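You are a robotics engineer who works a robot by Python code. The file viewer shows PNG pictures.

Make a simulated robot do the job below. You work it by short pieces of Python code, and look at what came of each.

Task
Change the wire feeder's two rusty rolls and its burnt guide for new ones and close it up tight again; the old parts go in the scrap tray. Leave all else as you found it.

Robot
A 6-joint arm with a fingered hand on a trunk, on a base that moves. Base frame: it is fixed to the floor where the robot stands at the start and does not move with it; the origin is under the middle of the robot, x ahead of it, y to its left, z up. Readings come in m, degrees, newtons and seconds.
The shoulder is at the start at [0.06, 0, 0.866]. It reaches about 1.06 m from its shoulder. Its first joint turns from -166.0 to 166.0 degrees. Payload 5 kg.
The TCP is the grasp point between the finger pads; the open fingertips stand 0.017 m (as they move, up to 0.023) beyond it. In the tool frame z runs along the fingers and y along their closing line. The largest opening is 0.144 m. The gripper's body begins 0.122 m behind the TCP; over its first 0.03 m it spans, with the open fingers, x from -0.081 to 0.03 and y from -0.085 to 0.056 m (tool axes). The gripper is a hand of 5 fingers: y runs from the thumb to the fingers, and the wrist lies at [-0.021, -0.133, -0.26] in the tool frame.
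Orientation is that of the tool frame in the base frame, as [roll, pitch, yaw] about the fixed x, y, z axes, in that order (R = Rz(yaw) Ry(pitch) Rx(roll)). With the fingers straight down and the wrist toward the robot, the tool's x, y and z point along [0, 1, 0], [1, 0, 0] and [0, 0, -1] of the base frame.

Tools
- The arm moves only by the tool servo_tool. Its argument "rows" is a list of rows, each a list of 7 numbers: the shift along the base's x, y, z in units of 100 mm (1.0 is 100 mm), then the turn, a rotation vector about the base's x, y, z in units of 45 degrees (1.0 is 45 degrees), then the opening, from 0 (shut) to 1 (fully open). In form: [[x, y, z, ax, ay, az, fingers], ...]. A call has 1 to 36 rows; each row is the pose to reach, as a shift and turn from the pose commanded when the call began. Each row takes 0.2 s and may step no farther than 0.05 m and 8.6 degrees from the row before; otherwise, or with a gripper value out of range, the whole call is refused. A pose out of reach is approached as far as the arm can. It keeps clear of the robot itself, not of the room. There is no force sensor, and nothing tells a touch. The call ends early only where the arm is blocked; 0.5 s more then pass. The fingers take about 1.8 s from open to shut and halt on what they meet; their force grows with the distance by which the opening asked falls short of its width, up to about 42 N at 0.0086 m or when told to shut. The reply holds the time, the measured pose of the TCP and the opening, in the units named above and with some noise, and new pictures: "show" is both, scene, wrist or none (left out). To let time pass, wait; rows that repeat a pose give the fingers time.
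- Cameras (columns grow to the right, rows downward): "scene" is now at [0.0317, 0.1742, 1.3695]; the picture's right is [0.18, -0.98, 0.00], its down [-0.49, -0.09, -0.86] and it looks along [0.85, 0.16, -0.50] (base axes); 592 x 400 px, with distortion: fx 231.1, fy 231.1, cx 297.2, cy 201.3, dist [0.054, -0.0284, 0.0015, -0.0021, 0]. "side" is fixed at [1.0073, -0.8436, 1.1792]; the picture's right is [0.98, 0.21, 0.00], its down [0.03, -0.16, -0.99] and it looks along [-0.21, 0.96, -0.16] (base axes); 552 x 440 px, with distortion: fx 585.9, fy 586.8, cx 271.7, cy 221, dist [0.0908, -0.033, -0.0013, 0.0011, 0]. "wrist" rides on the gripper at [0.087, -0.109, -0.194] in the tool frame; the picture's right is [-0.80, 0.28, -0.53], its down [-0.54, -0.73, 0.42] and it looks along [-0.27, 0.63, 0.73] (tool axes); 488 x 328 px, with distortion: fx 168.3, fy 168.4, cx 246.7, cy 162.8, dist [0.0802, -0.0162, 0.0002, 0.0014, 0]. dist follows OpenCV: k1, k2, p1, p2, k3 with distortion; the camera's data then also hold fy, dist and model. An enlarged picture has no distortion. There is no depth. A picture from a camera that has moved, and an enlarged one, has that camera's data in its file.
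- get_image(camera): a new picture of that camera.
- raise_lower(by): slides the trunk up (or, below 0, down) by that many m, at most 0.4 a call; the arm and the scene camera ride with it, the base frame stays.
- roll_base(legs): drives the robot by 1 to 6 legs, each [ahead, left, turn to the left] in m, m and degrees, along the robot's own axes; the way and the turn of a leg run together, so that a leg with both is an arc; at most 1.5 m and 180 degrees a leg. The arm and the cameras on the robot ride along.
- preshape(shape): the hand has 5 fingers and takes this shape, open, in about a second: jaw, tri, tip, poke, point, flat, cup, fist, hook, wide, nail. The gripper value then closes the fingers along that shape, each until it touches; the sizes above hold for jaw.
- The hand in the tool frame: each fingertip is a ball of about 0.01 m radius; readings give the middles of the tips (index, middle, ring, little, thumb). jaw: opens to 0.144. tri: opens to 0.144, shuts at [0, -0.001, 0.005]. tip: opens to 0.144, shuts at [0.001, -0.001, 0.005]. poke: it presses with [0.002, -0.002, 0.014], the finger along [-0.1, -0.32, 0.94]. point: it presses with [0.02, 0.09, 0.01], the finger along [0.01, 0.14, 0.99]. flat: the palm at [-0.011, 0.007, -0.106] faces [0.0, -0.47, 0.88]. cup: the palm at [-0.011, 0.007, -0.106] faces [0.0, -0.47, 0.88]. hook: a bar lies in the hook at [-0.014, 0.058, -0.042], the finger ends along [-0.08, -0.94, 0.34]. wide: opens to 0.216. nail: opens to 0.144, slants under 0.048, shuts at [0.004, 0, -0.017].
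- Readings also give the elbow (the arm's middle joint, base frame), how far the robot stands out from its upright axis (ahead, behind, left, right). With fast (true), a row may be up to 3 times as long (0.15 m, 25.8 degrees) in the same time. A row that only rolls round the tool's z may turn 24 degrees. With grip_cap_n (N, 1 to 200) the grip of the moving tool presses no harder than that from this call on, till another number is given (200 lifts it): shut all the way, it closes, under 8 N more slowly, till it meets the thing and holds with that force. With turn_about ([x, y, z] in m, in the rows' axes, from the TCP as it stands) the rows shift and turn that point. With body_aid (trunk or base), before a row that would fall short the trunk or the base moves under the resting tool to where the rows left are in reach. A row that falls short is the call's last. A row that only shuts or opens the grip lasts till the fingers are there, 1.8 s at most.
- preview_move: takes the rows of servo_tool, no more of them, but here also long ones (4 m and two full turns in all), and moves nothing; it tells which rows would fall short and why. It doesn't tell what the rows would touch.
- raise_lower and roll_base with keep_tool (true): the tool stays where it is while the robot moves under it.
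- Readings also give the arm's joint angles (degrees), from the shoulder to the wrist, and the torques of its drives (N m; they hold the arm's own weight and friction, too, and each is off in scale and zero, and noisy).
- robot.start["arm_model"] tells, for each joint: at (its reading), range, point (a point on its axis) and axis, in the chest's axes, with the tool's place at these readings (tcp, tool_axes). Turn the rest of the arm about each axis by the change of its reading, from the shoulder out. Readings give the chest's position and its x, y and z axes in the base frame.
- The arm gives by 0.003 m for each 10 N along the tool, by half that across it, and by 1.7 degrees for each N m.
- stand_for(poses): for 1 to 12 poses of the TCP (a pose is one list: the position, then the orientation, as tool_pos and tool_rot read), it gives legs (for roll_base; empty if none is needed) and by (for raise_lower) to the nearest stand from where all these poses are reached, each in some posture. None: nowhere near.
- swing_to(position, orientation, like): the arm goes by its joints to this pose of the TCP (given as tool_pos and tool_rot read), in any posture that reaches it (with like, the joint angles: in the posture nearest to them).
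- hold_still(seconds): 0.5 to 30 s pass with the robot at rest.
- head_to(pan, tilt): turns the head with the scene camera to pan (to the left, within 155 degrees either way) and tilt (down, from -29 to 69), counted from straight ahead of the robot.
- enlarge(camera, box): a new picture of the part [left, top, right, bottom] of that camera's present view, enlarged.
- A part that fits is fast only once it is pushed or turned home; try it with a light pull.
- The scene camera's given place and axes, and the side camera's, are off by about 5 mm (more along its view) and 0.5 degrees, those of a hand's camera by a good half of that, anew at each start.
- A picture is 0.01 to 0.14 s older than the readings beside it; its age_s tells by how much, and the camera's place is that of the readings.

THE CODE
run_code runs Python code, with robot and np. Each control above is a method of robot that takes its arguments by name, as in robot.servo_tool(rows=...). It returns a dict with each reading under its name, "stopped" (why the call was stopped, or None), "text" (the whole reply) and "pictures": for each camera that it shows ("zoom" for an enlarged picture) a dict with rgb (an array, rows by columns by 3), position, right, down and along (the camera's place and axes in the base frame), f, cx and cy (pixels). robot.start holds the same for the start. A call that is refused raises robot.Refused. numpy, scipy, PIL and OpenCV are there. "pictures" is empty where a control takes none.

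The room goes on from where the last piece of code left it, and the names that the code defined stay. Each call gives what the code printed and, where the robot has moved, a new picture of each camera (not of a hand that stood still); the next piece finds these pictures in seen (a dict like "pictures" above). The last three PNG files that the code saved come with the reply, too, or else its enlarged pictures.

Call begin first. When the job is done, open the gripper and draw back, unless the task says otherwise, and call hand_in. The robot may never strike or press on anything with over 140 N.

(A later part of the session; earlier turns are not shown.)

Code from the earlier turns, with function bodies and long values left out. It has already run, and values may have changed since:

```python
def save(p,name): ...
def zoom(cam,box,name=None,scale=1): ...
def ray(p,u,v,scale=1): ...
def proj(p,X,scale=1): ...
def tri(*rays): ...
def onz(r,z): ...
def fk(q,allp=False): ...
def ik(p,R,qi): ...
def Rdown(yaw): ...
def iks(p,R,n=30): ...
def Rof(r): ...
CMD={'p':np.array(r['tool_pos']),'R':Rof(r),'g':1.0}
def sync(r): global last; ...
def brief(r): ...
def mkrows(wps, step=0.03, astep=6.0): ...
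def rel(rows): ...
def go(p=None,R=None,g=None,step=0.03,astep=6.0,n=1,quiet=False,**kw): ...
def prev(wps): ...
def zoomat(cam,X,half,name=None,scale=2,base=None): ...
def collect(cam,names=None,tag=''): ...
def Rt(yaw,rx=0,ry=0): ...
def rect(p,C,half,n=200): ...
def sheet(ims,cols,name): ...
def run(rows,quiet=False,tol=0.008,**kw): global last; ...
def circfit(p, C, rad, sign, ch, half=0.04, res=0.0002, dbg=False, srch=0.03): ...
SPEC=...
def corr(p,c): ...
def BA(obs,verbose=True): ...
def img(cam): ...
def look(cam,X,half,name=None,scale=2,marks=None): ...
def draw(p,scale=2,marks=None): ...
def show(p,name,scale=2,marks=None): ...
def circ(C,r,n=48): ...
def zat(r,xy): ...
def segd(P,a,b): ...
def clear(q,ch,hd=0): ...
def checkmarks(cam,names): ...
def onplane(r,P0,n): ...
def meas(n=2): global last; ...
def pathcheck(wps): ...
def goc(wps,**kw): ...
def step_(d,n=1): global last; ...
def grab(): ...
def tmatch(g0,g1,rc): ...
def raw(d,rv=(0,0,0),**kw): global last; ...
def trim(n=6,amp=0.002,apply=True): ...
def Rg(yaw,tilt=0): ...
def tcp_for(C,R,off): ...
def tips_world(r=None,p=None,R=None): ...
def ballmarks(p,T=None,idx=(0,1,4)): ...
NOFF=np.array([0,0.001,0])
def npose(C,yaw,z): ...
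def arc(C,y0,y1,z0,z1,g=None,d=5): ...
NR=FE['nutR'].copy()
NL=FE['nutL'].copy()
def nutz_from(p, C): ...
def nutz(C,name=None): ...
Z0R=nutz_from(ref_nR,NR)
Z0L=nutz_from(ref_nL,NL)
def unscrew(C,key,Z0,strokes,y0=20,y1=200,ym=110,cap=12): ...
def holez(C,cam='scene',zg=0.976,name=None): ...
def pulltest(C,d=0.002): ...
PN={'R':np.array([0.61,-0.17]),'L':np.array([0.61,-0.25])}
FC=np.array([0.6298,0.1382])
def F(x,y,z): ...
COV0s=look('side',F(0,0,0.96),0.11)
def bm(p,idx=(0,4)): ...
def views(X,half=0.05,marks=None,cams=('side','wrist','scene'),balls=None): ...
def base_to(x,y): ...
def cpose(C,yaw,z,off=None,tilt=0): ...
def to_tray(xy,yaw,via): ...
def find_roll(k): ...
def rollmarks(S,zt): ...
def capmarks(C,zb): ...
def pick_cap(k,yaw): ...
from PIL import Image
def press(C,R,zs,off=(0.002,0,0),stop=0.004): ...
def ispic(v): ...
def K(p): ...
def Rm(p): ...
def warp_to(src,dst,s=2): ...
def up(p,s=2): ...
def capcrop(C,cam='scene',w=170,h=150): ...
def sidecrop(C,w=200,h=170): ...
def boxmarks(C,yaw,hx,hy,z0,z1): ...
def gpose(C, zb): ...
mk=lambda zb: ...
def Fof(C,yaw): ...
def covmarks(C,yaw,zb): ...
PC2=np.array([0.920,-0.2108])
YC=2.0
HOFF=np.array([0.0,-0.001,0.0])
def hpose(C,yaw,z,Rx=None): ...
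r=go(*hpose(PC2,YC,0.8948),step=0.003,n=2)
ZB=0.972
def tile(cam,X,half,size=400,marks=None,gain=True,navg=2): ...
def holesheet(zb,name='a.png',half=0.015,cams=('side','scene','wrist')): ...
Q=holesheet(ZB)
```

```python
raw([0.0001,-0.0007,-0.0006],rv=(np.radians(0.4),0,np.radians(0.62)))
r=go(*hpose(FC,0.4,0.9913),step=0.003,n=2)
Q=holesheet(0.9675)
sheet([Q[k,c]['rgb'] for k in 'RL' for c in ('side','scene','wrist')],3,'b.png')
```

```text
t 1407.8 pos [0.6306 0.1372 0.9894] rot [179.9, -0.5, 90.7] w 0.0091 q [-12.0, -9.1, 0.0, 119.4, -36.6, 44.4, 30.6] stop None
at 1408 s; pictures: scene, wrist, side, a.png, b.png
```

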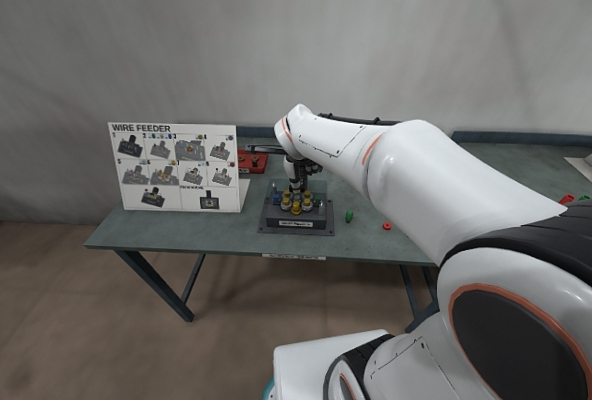

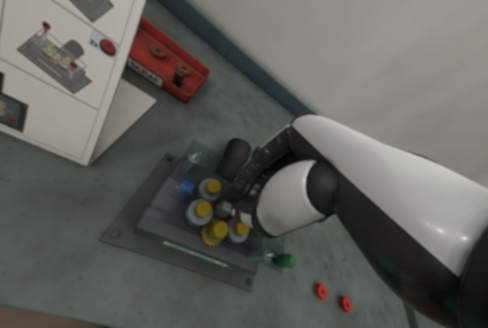

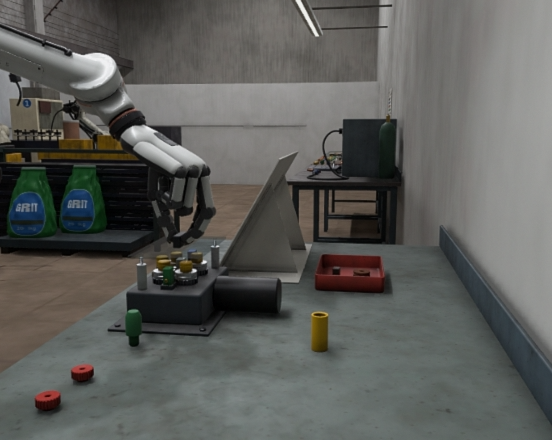

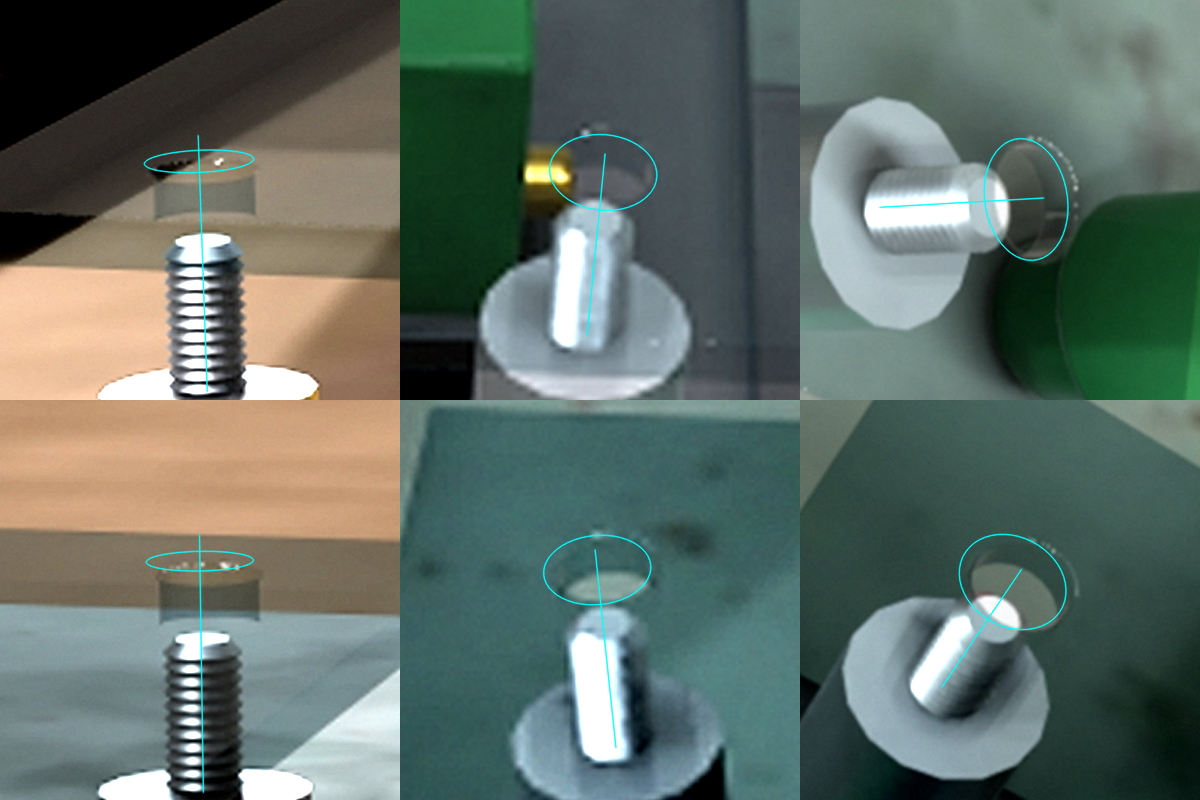

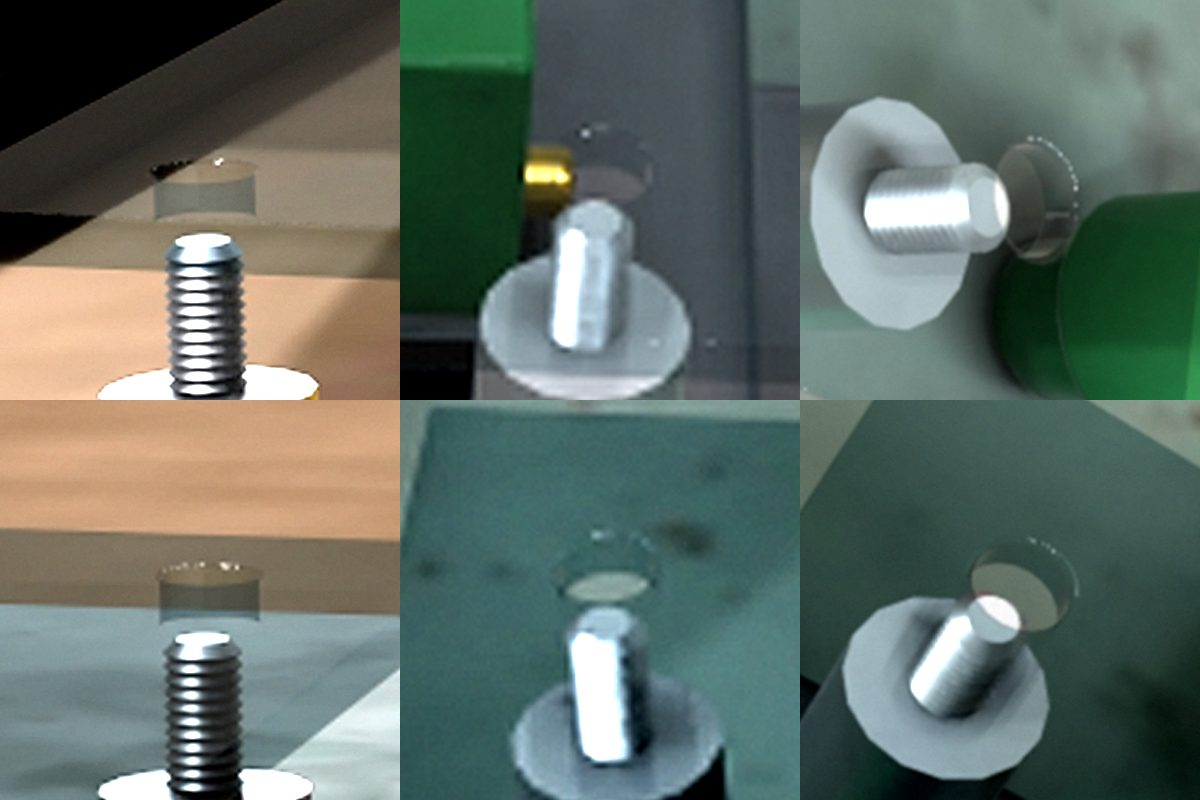

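```python
raw([-0.0005,0.0001,0])
for z in (0.989,0.987,0.985,0.982,0.980,0.9785):
    r=go(*hpose(FC,0.4,z),step=0.002,n=2,quiet=True); e=(np.array(r['tool_pos'])-CMD['p']); print(z,(e*1e3).round(1),r['tool_rot'],r['joint torques'],r['grip_width'])
    if e[2]>0.0012: break
Q=holesheet(0.954)
look('side',np.array([*FC[:2],0.955]),0.11,'b.png',marks=covmarks(FC,3.2,0.9538))
```

```text
0.989 [-3.  -1.3 -1.1] [-180.0, -0.5, 90.7] [-0.07, -17.31, 0.08, -17.6, -1.18, -2.0, 0.27] 0.0091
0.987 [ 0.9 -0.9 -1.4] [179.9, -0.5, 90.7] [-0.14, -16.64, 0.46, -17.94, -1.08, -1.91, 0.19] 0.0091
0.985 [-0.5 -1.9 -0.7] [179.9, -0.5, 90.7] [-0.75, -17.54, -0.02, -17.45, -1.23, -1.96, 0.26] 0.0088
0.982 [-0.3 -2.2 -0.6] [179.9, -0.5, 90.7] [-0.43, -16.9, -0.47, -18.05, -1.13, -1.72, 0.21] 0.0088
0.98 [-0.6 -2.2 -0.6] [179.9, -0.5, 90.7] [-0.62, -16.68, 0.08, -17.58, -1.09, -1.86, 0.24] 0.0088
0.9785 [ 0.4 -1.   0.7] [179.9, -0.5, 90.7] [-0.25, -17.25, -0.36, -17.82, -1.16, -1.89, 0.25] 0.0087
at 1413 s; pictures: scene, wrist, side, a.png, b.png
```

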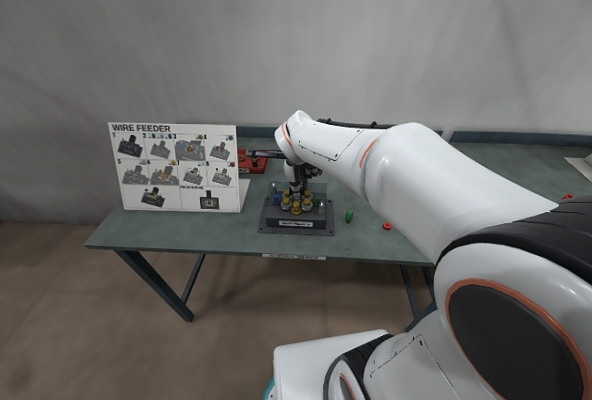

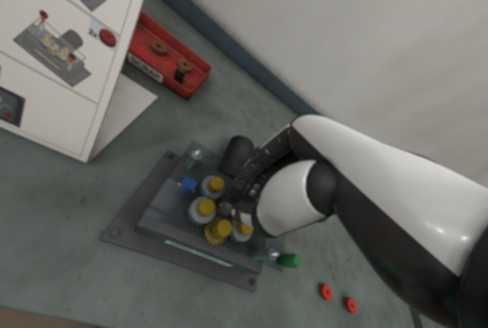

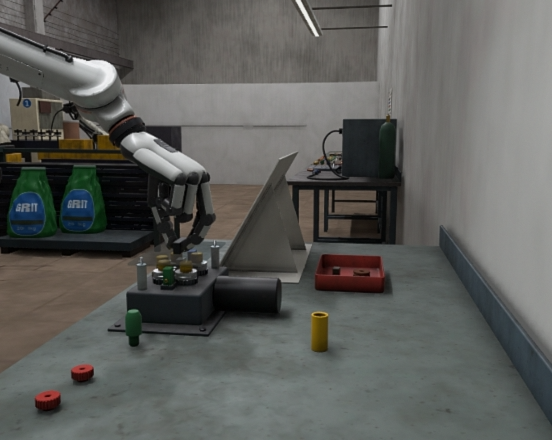

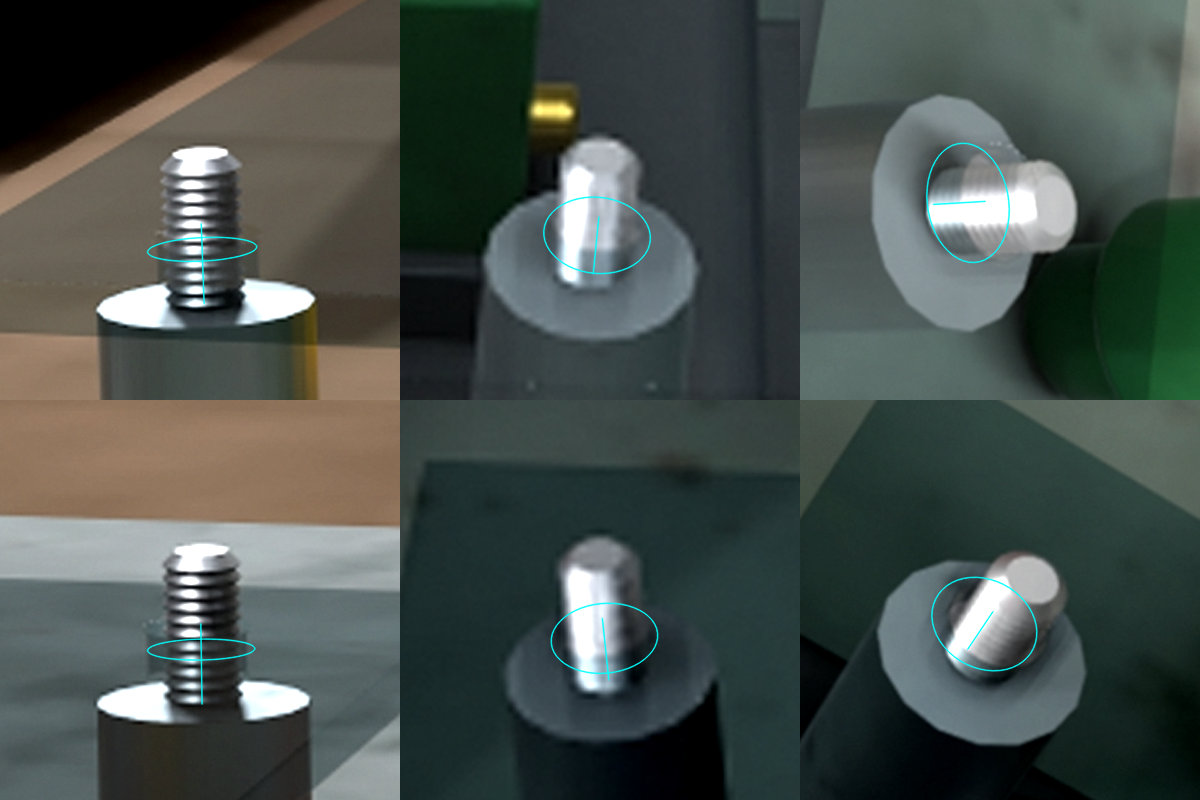

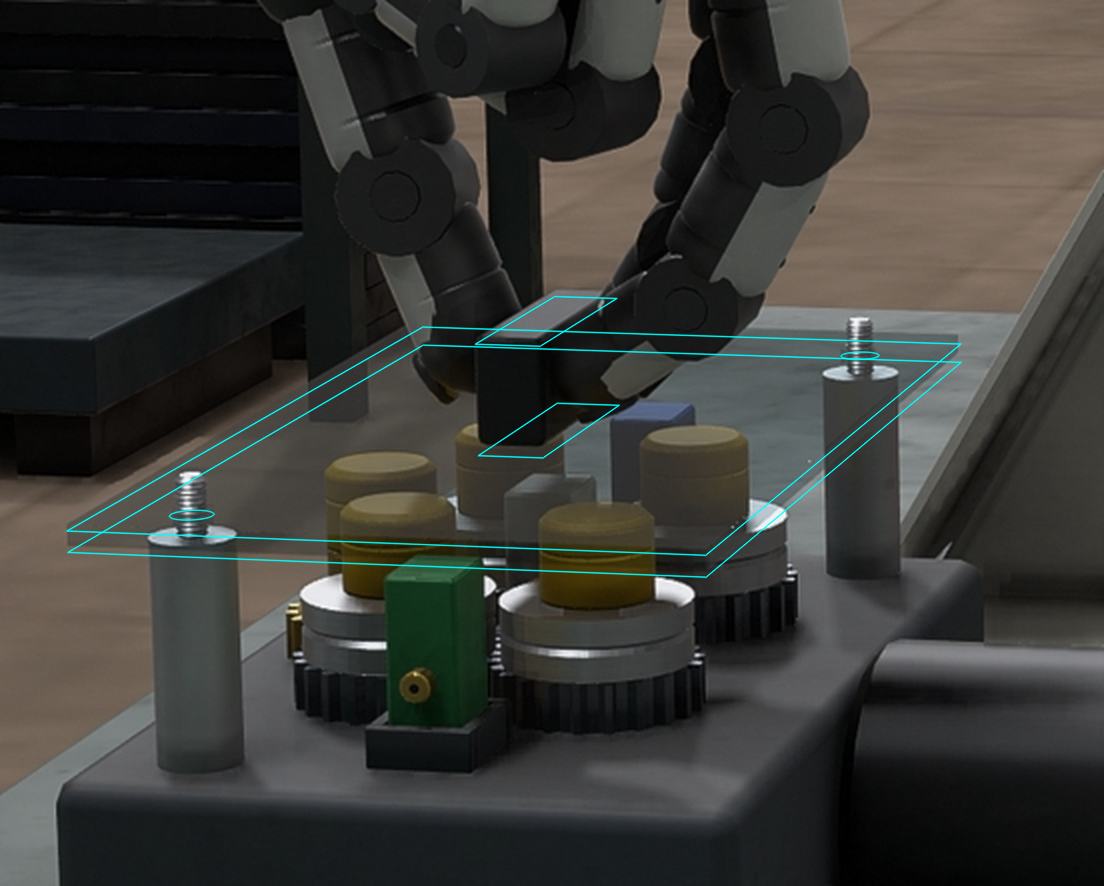

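```python
for z in (0.9772,0.9762):
    r=go(*hpose(FC,0.4,z),step=0.002,n=2,quiet=True); e=(np.array(r['tool_pos'])-CMD['p']); print(z,(e*1e3).round(1),r['tool_rot'],r['joint torques'],r['grip_width'])
go(n=2,grip_cap_n=5,quiet=True)
go(g=0.25); go(n=1,quiet=True)
go(*hpose(FC,0.4,1.03),step=0.008)
Q=holesheet(0.954)
now=look('side',np.array([*FC[:2],0.955]),0.125)
B_=warp_to(now,COV0s); A_=up(COV0s)
Image.fromarray(np.vstack([A_[300:650],B_[300:650]])).save('b.png')
```

```text
0.9772 [ 0.  -1.5  0.7] [179.9, -0.5, 90.7] [-1.54, -16.01, 0.37, -17.57, -1.13, -1.68, 0.24] 0.0082
0.9762 [-0.3 -1.7  1.5] [179.9, -0.5, 90.7] [-0.83, -15.24, 0.19, -14.31, -1.1, -1.26, 0.26] 0.0082
t 1416.6 pos [0.6294 0.1363 0.9756] rot [179.9, -0.5, 90.7] w 0.0341 q [-11.9, -8.6, 0.0, 120.9, -37.1, 42.2, 32.5] stop None
t 1418.8 pos [0.6292 0.1359 1.029 ] rot [179.9, -0.5, 90.7] w 0.0341 q [-11.9, -10.7, 0.0, 115.3, -35.6, 50.4, 25.3] stop None
at 1419 s; pictures: scene, wrist, side, a.png, b.png
```

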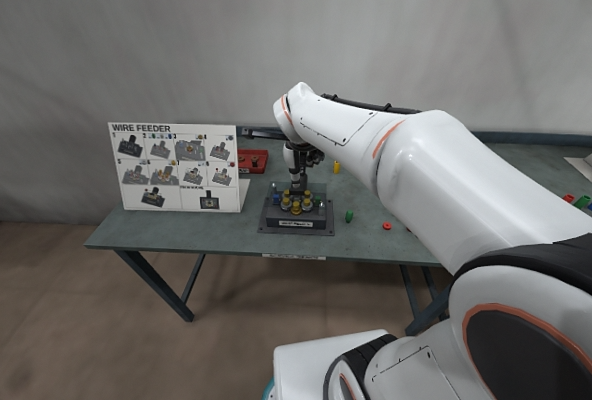

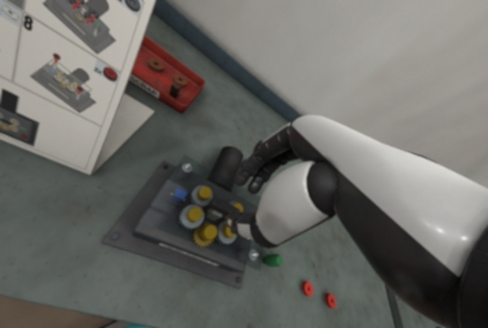

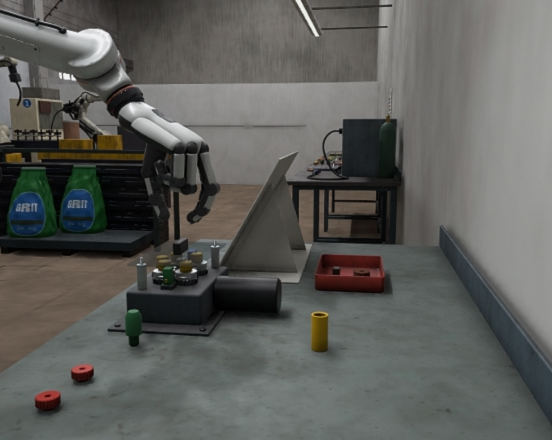

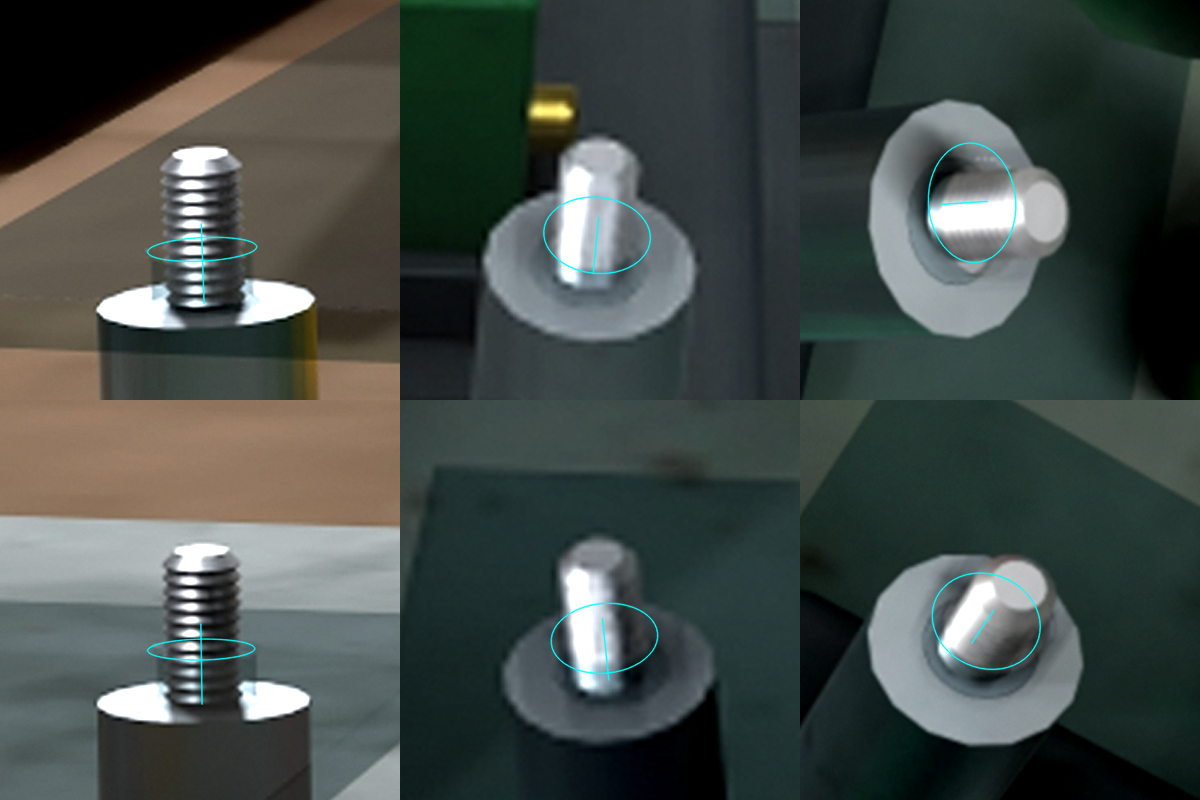

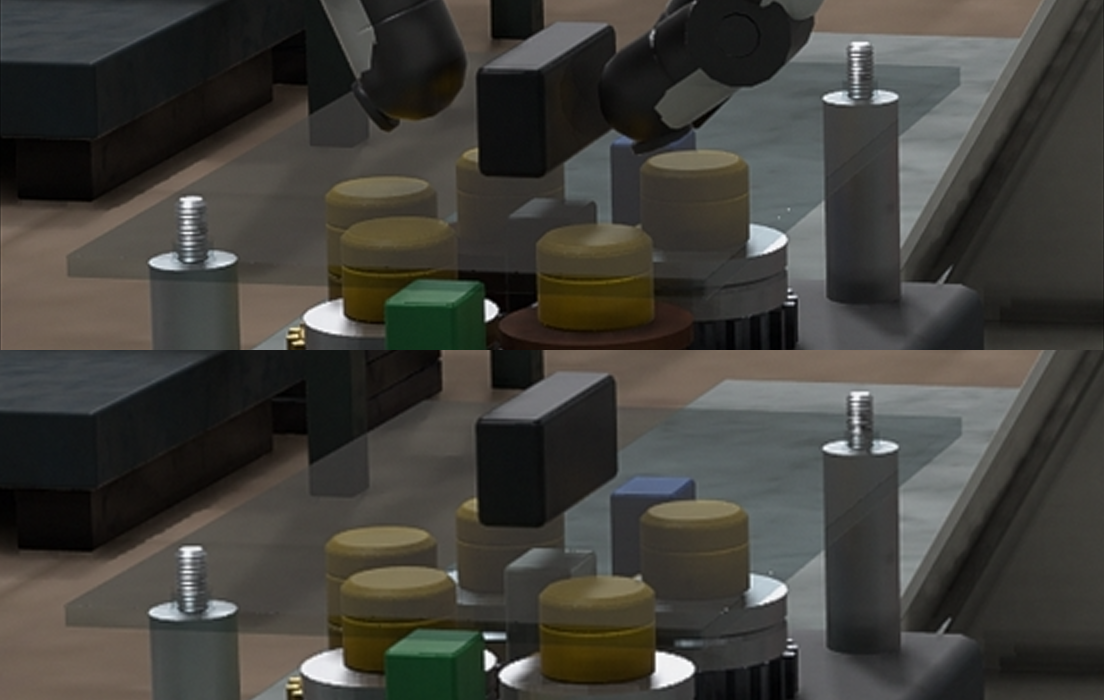

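```python
print(PN,NOFF,Z0R,Z0L,SPEC['nutR'])
def nutmarks(C,zb): return [circ([*C[:2],zb],0.0135),circ([*C[:2],zb+0.015],0.0135),circ([*C[:2],zb+0.016],0.0035)]
goc([(np.array([0.62,-0.05,1.03]),Rdown(110),0.3),(*npose(PN['R'],110,1.0),None),(*npose(PN['R'],110,0.92),None)]); trim()
VN=views(np.array([*PN['R'][:2],0.86]),0.04,nutmarks(PN['R'],0.851),('side','scene','wrist'))
```

```text
{'R': array([ 0.61, -0.17]), 'L': array([ 0.61, -0.25])} [0.    0.001 0.   ] 0.9577999999999991 0.9579499999999991 (0.0035, 1, [1, 0, 0])
ik err 0.0000 card clear 0.188 qmin [ -8. -17.   0. 117. -31.  46. -89.] qmax [ 43.  -6.   0. 127.  30.  59.  17.]
t 1422.3 pos [ 0.6077 -0.173   0.9199] rot [179.9, -0.5, 110.7] w 0.0407 q [43.4, -5.5, 0.0, 126.1, 30.3, 48.9, -89.9] stop None
trim [0.5 1.7 0.9] [-0.41 -0.04 -0.6 ]
at 1426 s; pictures: scene, wrist, side, a.png, b.png, c.png
```

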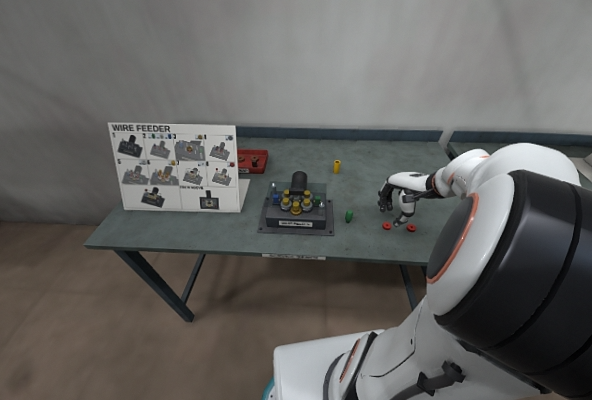

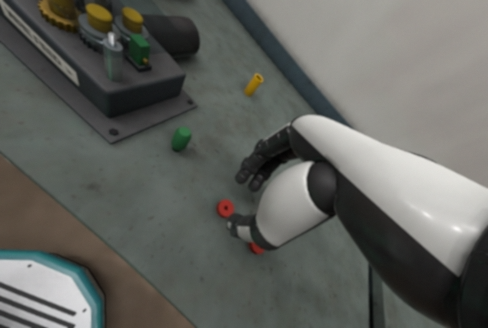

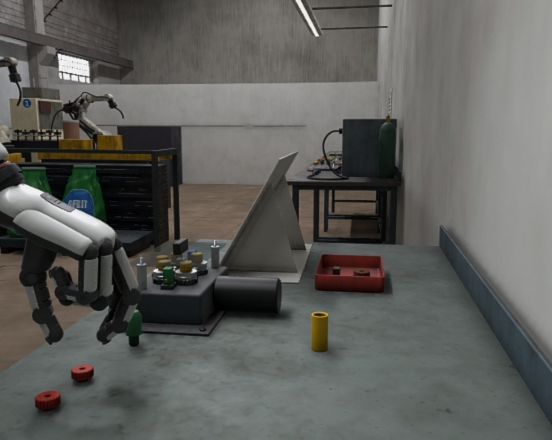

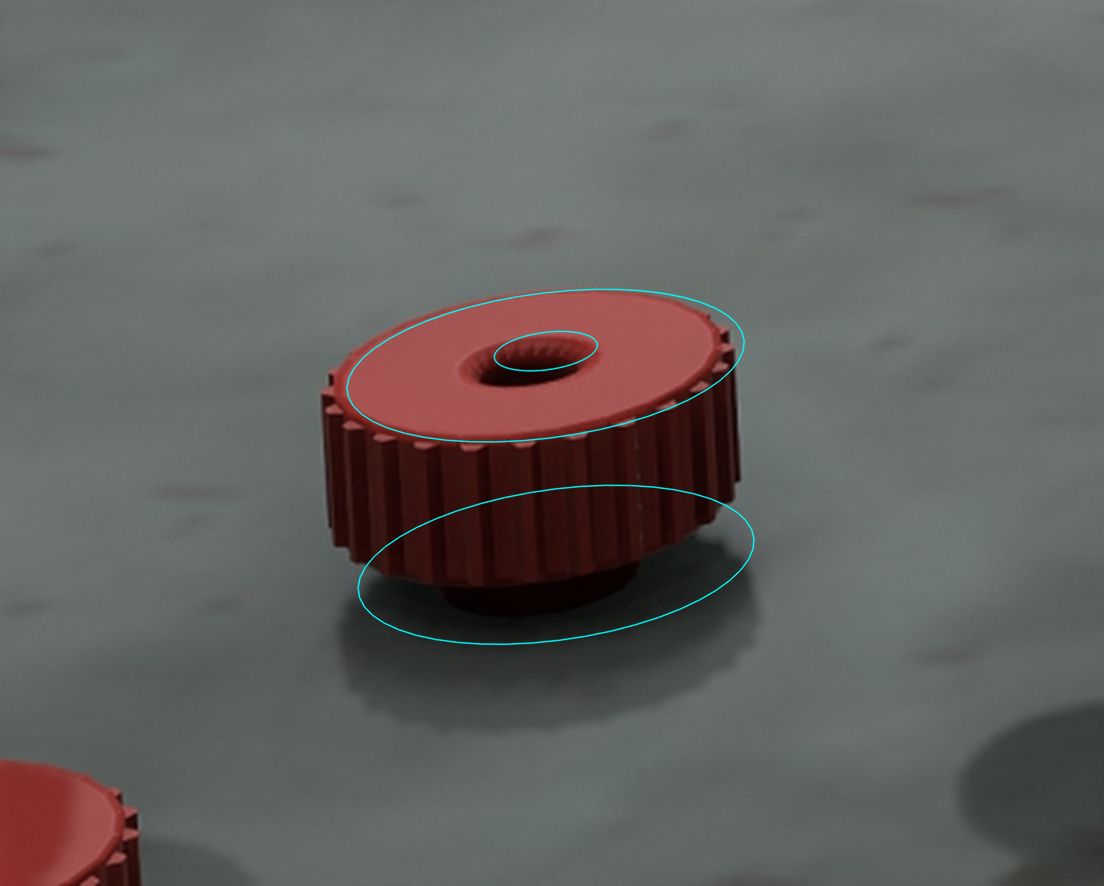

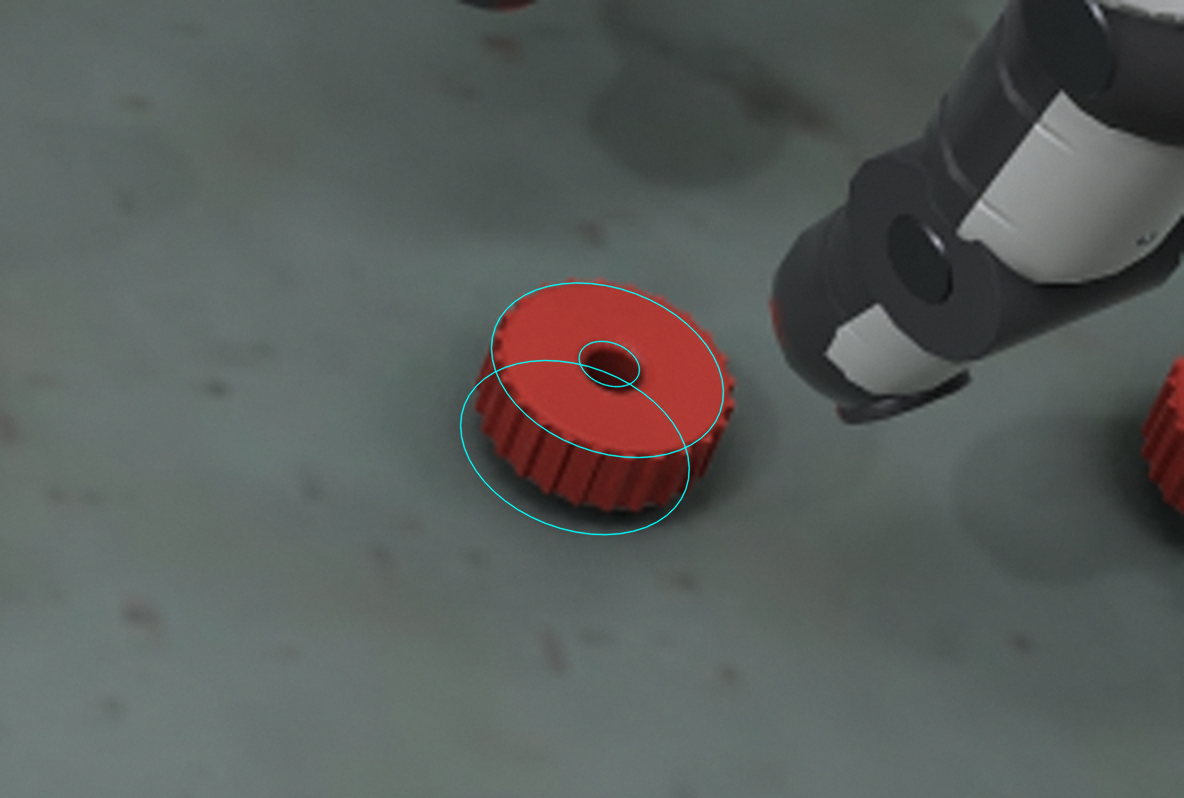

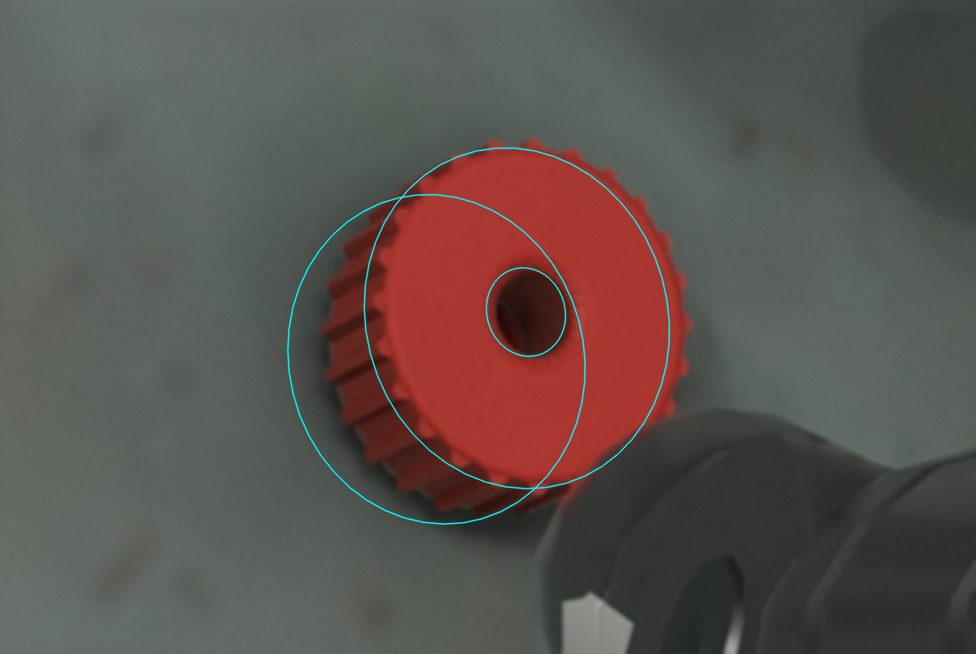

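```python
def pick_nut(C,yaw=110):
    r=go(*npose(C,yaw,0.88),step=0.01); r=go(*npose(C,yaw,0.8683),step=0.004,n=2); print(r['joint torques'])
    r=go(g=0.0,grip_cap_n=7); r=go(n=3); print(r['fingertips'])
    go(*npose(C,yaw,0.885),step=0.004)
    r=go(n=2,grip_cap_n=10); print(r['fingertips'])
CN=np.array([0.6094,-0.1708])
pick_nut(CN)
look('side',np.array([*CN,0.875]),0.04,'c.png',marks=nutmarks(CN,0.8677))
go(*npose(CN,110,1.02),step=0.02)
goc([(*npose(NR,200,1.02),None),(*npose(NR,200,0.995),None)],step=0.02); trim()
go(*npose(NR,200,0.9855),step=0.003,n=2)
def nutsheet(C,zb,name='a.png',cams=('side','scene','wrist'),half=0.022):
    T=[]
    for cam in cams:
        mk=[np.array([[C[0],C[1],0.9538],[C[0],C[1],zb+0.02]]),circ([C[0],C[1],zb],0.007),circ([C[0],C[1],zb+0.0157],0.0135),circ([C[0],C[1],zb+0.0157],0.0035)]
        q,im=tile(cam,[C[0],C[1],zb+0.004],half,size=440,marks=mk,gain=False,navg=1); T.append(np.clip(im*1.5,0,255).astype(np.uint8))
    sheet(T,len(cams),name)
nutsheet(NR,0.9682)
```

```text
t 1427.7 pos [ 0.6092 -0.1726  0.88  ] rot [179.9, 0.2, 109.8] w 0.0407 q [42.9, -2.6, 0.0, 129.4, 37.6, 42.3, -94.4] stop None
t 1428.6 pos [ 0.6084 -0.1702  0.8686] rot [179.9, 0.2, 109.8] w 0.0407 q [42.8, -1.5, 0.0, 130.2, 40.0, 40.8, -96.3] stop None
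[-0.42, -17.95, -0.03, -14.63, 1.3, 0.18, 0.26]
t 1430.6 pos [ 0.6093 -0.1697  0.8691] rot [179.9, 0.2, 109.8] w 0.0166 q [42.6, -1.5, 0.0, 130.2, 40.1, 40.6, -96.2] stop None
t 1431.3 pos [ 0.6093 -0.1698  0.8691] rot [179.8, 0.2, 109.8] w 0.0166 q [42.6, -1.5, 0.0, 130.2, 40.1, 40.6, -96.2] stop None
[[0.0131, 0.0165, 0.0065], [-0.0112, 0.0171, 0.0054], [-0.0364, -0.0076, -0.0905], [-0.0531, -0.0091, -0.0975], [0.0002, -0.0235, 0.0041]]
t 1432.8 pos [ 0.6084 -0.1697  0.8831] rot [179.9, 0.2, 109.8] w 0.0151 q [42.6, -3.2, 0.0, 129.4, 36.9, 42.5, -93.4] stop None
t 1433.6 pos [ 0.6085 -0.1698  0.8831] rot [179.9, 0.2, 109.8] w 0.0158 q [42.6, -3.2, 0.0, 129.4, 36.9, 42.5, -93.4] stop None
[[0.0131, 0.0165, 0.0065], [-0.0131, 0.0174, 0.0054], [-0.0363, -0.0056, -0.0919], [-0.0525, -0.008, -0.1002], [-0.001, -0.0216, 0.004]]
t 1435.5 pos [ 0.6081 -0.1701  1.0215] rot [179.8, 0.3, 109.8] w 0.0162 q [42.8, -11.6, 0.0, 117.2, 17.6, 61.2, -79.9] stop None
ik err 0.0000 card clear 0.246 qmin [  15.  -11.    0.   96.   -1.   65. -150.] qmax [ 42.  10.   0. 116.  18. 110. -86.]
t 1439.9 pos [0.5939 0.0528 0.9967] rot [179.9, 0.0, -160.2] w 0.0161 q [15.5, 9.7, 0.0, 97.8, 0.9, 106.2, -150.0] stop None
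trim [-0.7 -0.4 -0.5] [-0.09 -0.05  0.28]
t 1445.5 pos [0.5898 0.052  0.9867] rot [179.9, -0.1, -159.8] w 0.0161 q [15.6, 9.7, 0.0, 99.2, 1.3, 105.0, -150.7] stop None
at 1446 s; pictures: scene, wrist, side, c.png, a.png
```

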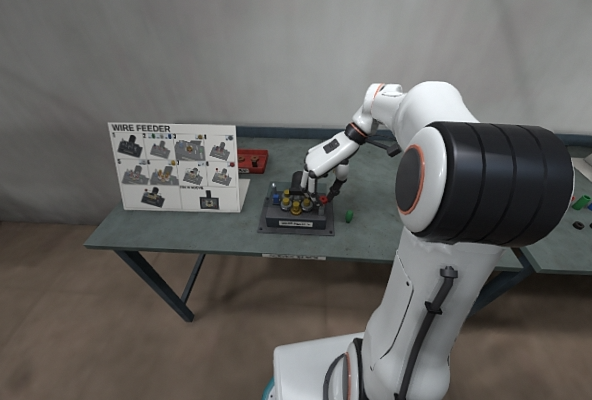

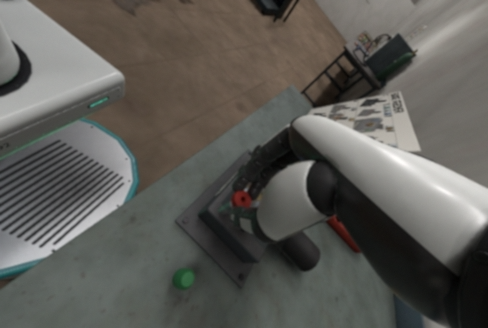

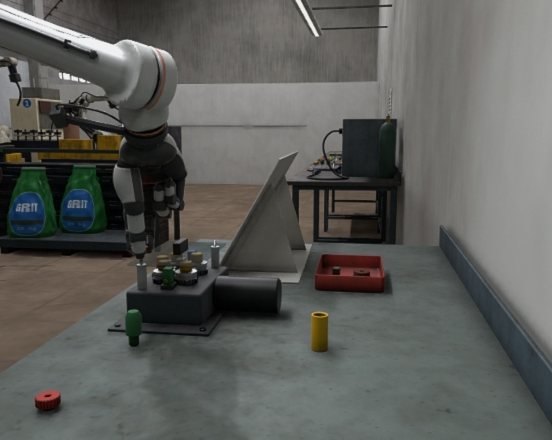

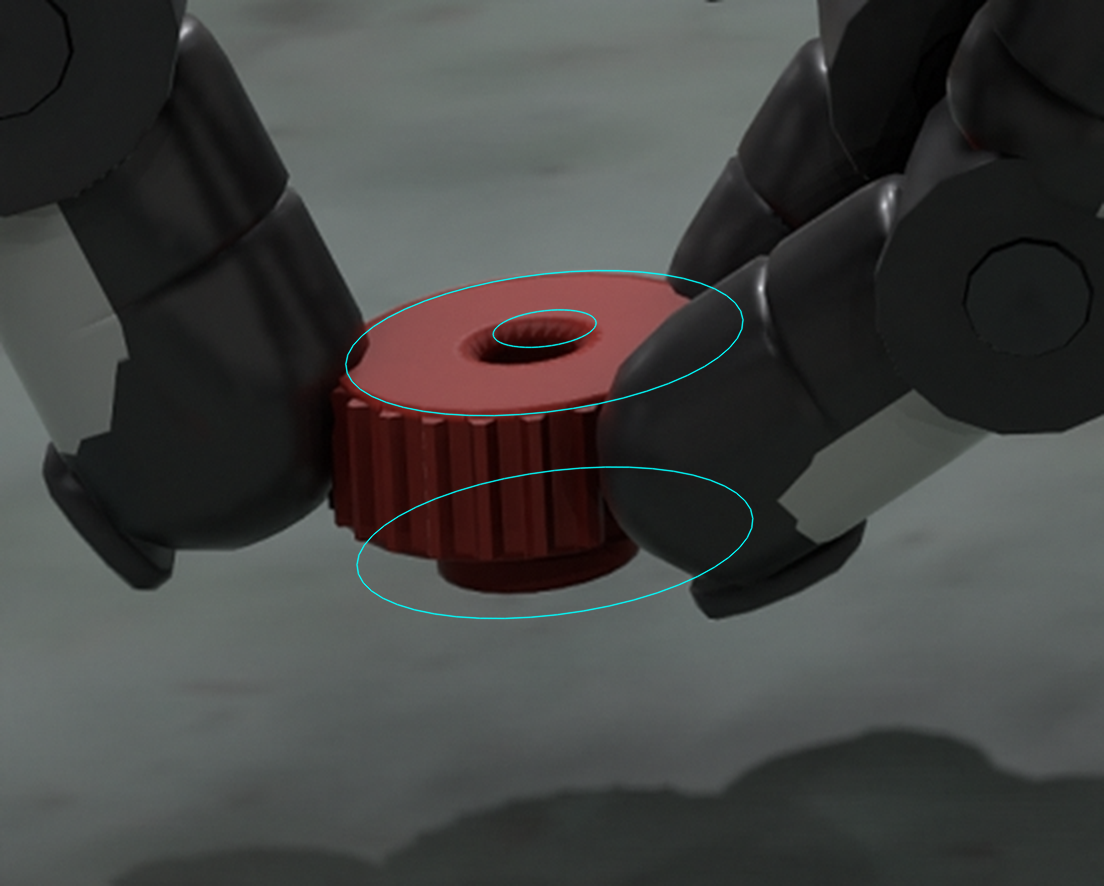

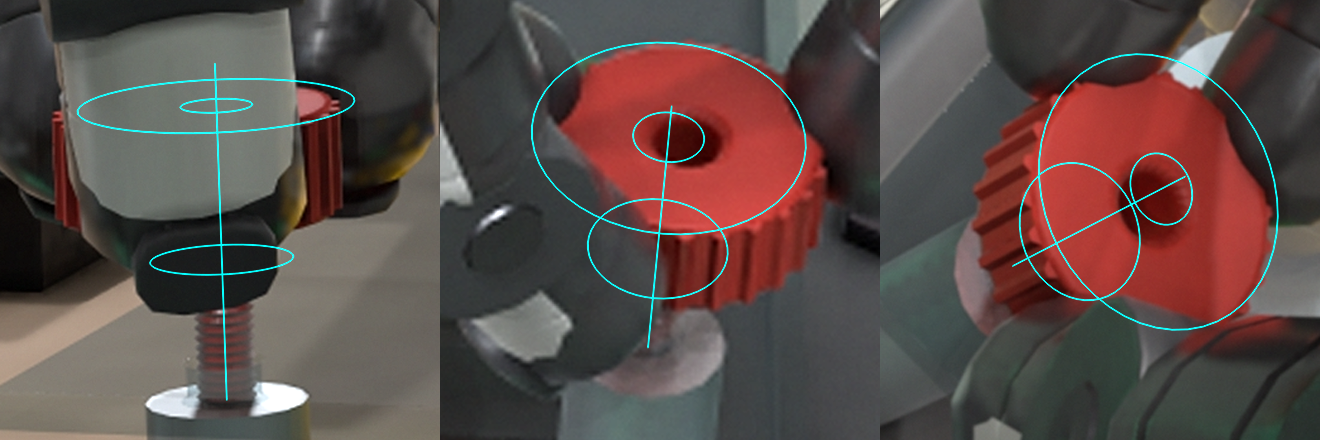

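```python
def nuttiles(C,zb,cams=('side','scene'),half=0.022):
    T=[]
    for cam in cams:
        mk=[np.array([[C[0],C[1],0.9538],[C[0],C[1],zb+0.02]]),circ([C[0],C[1],zb],0.007),circ([C[0],C[1],zb+0.0157],0.0035)]
        q,im=tile(cam,[C[0],C[1],zb+0.004],half,size=440,marks=mk,gain=False,navg=1); T.append(np.clip(im*1.5,0,255).astype(np.uint8))
    return T
trim(8,apply=False)
T1=nuttiles(NR,0.9682)
r=run(arc(NR,200,110,0.9855,0.9855,d=6)); go(n=1,quiet=True); T2=nuttiles(NR,0.9682)
r=run(arc(NR,110,20,0.9855,0.9855,d=6)); go(n=1,quiet=True); T3=nuttiles(NR,0.9682)
sheet([T1[0],T2[0],T3[0],T1[1],T2[1],T3[1]],3,'a.png')
```

```text
trim [0.7 0.4 0.5] [-0.06 -0.13 -0.25]
t 1453.8 pos [0.5917 0.0523 0.9862] rot [180.0, 0.1, 110.1] w 0.015 q [6.2, -19.6, 0.0, 129.2, 1.5, 40.0, -28.9] stop None
t 1457.5 pos [0.5908 0.0549 0.9862] rot [-179.9, -0.3, 19.7] w 0.0153 q [-17.5, -0.4, 0.0, 111.0, -65.9, 96.9, 83.2] stop None
at 1458 s; pictures: scene, wrist, side, a.png
```

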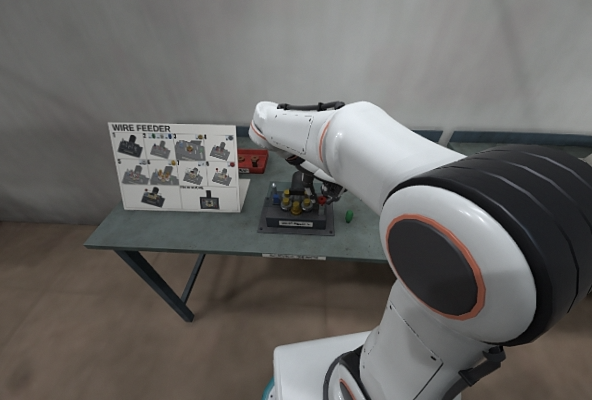

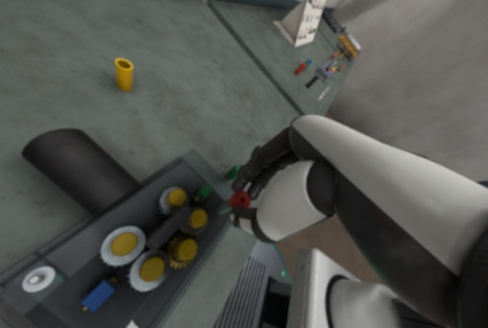

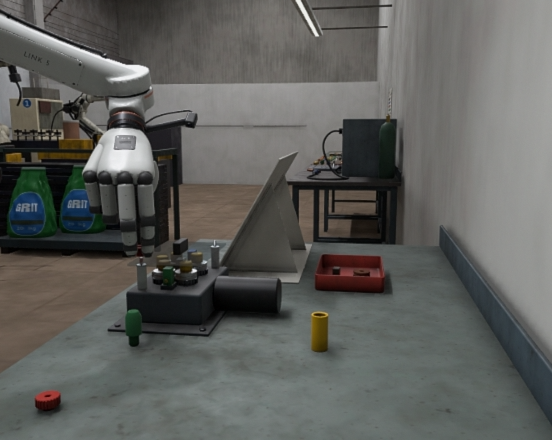

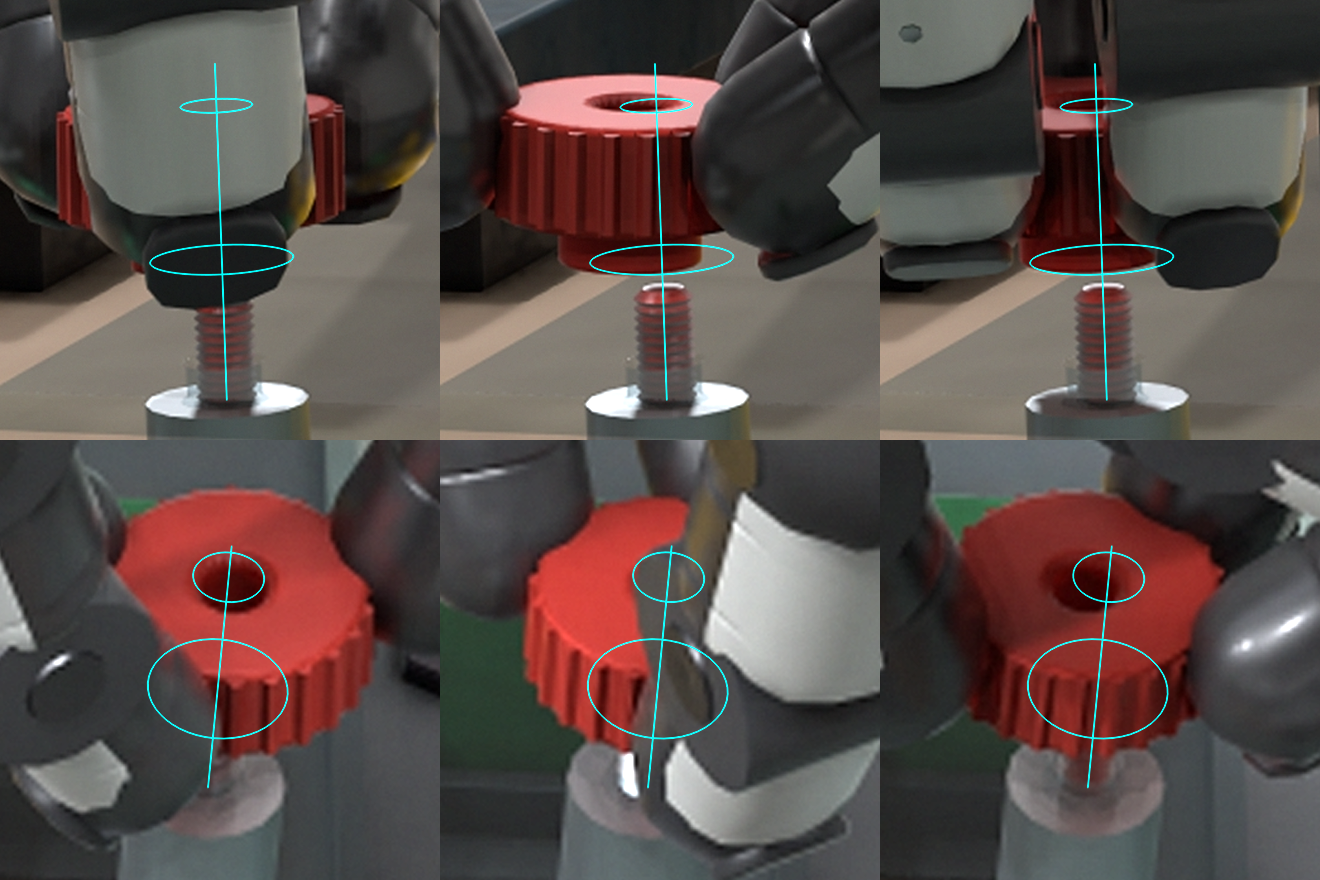

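```python
NOFF=np.array([0.0002,-0.0002,0.0]); NT=-2.0
def npose(C,yaw,z): R=Rg(yaw,NT); return tcp_for([C[0],C[1],z],R,NOFF),R
raw([0.00135,0.00025,0])
go(*npose(NR,20,0.9855),n=2,quiet=True); T3=nuttiles(NR,0.9682)
r=run(arc(NR,20,110,0.9855,0.9855,d=6)); go(n=1,quiet=True); T2=nuttiles(NR,0.9682)
r=run(arc(NR,110,200,0.9855,0.9855,d=6)); go(n=1,quiet=True); T1=nuttiles(NR,0.9682)
sheet([T1[0],T2[0],T3[0],T1[1],T2[1],T3[1]],3,'a.png')
```

```text
t 1462.8 pos [0.5914 0.0534 0.9839] rot [177.9, 0.1, 110.3] w 0.0157 q [6.6, -20.5, 0.0, 130.6, 4.5, 37.4, -30.8] stop None
t 1466.6 pos [0.5937 0.0548 0.9858] rot [177.9, 0.1, -160.2] w 0.014 q [16.3, 10.5, 0.0, 98.9, 2.6, 105.8, -151.8] stop None
at 1467 s; pictures: scene, wrist, side, a.png
```

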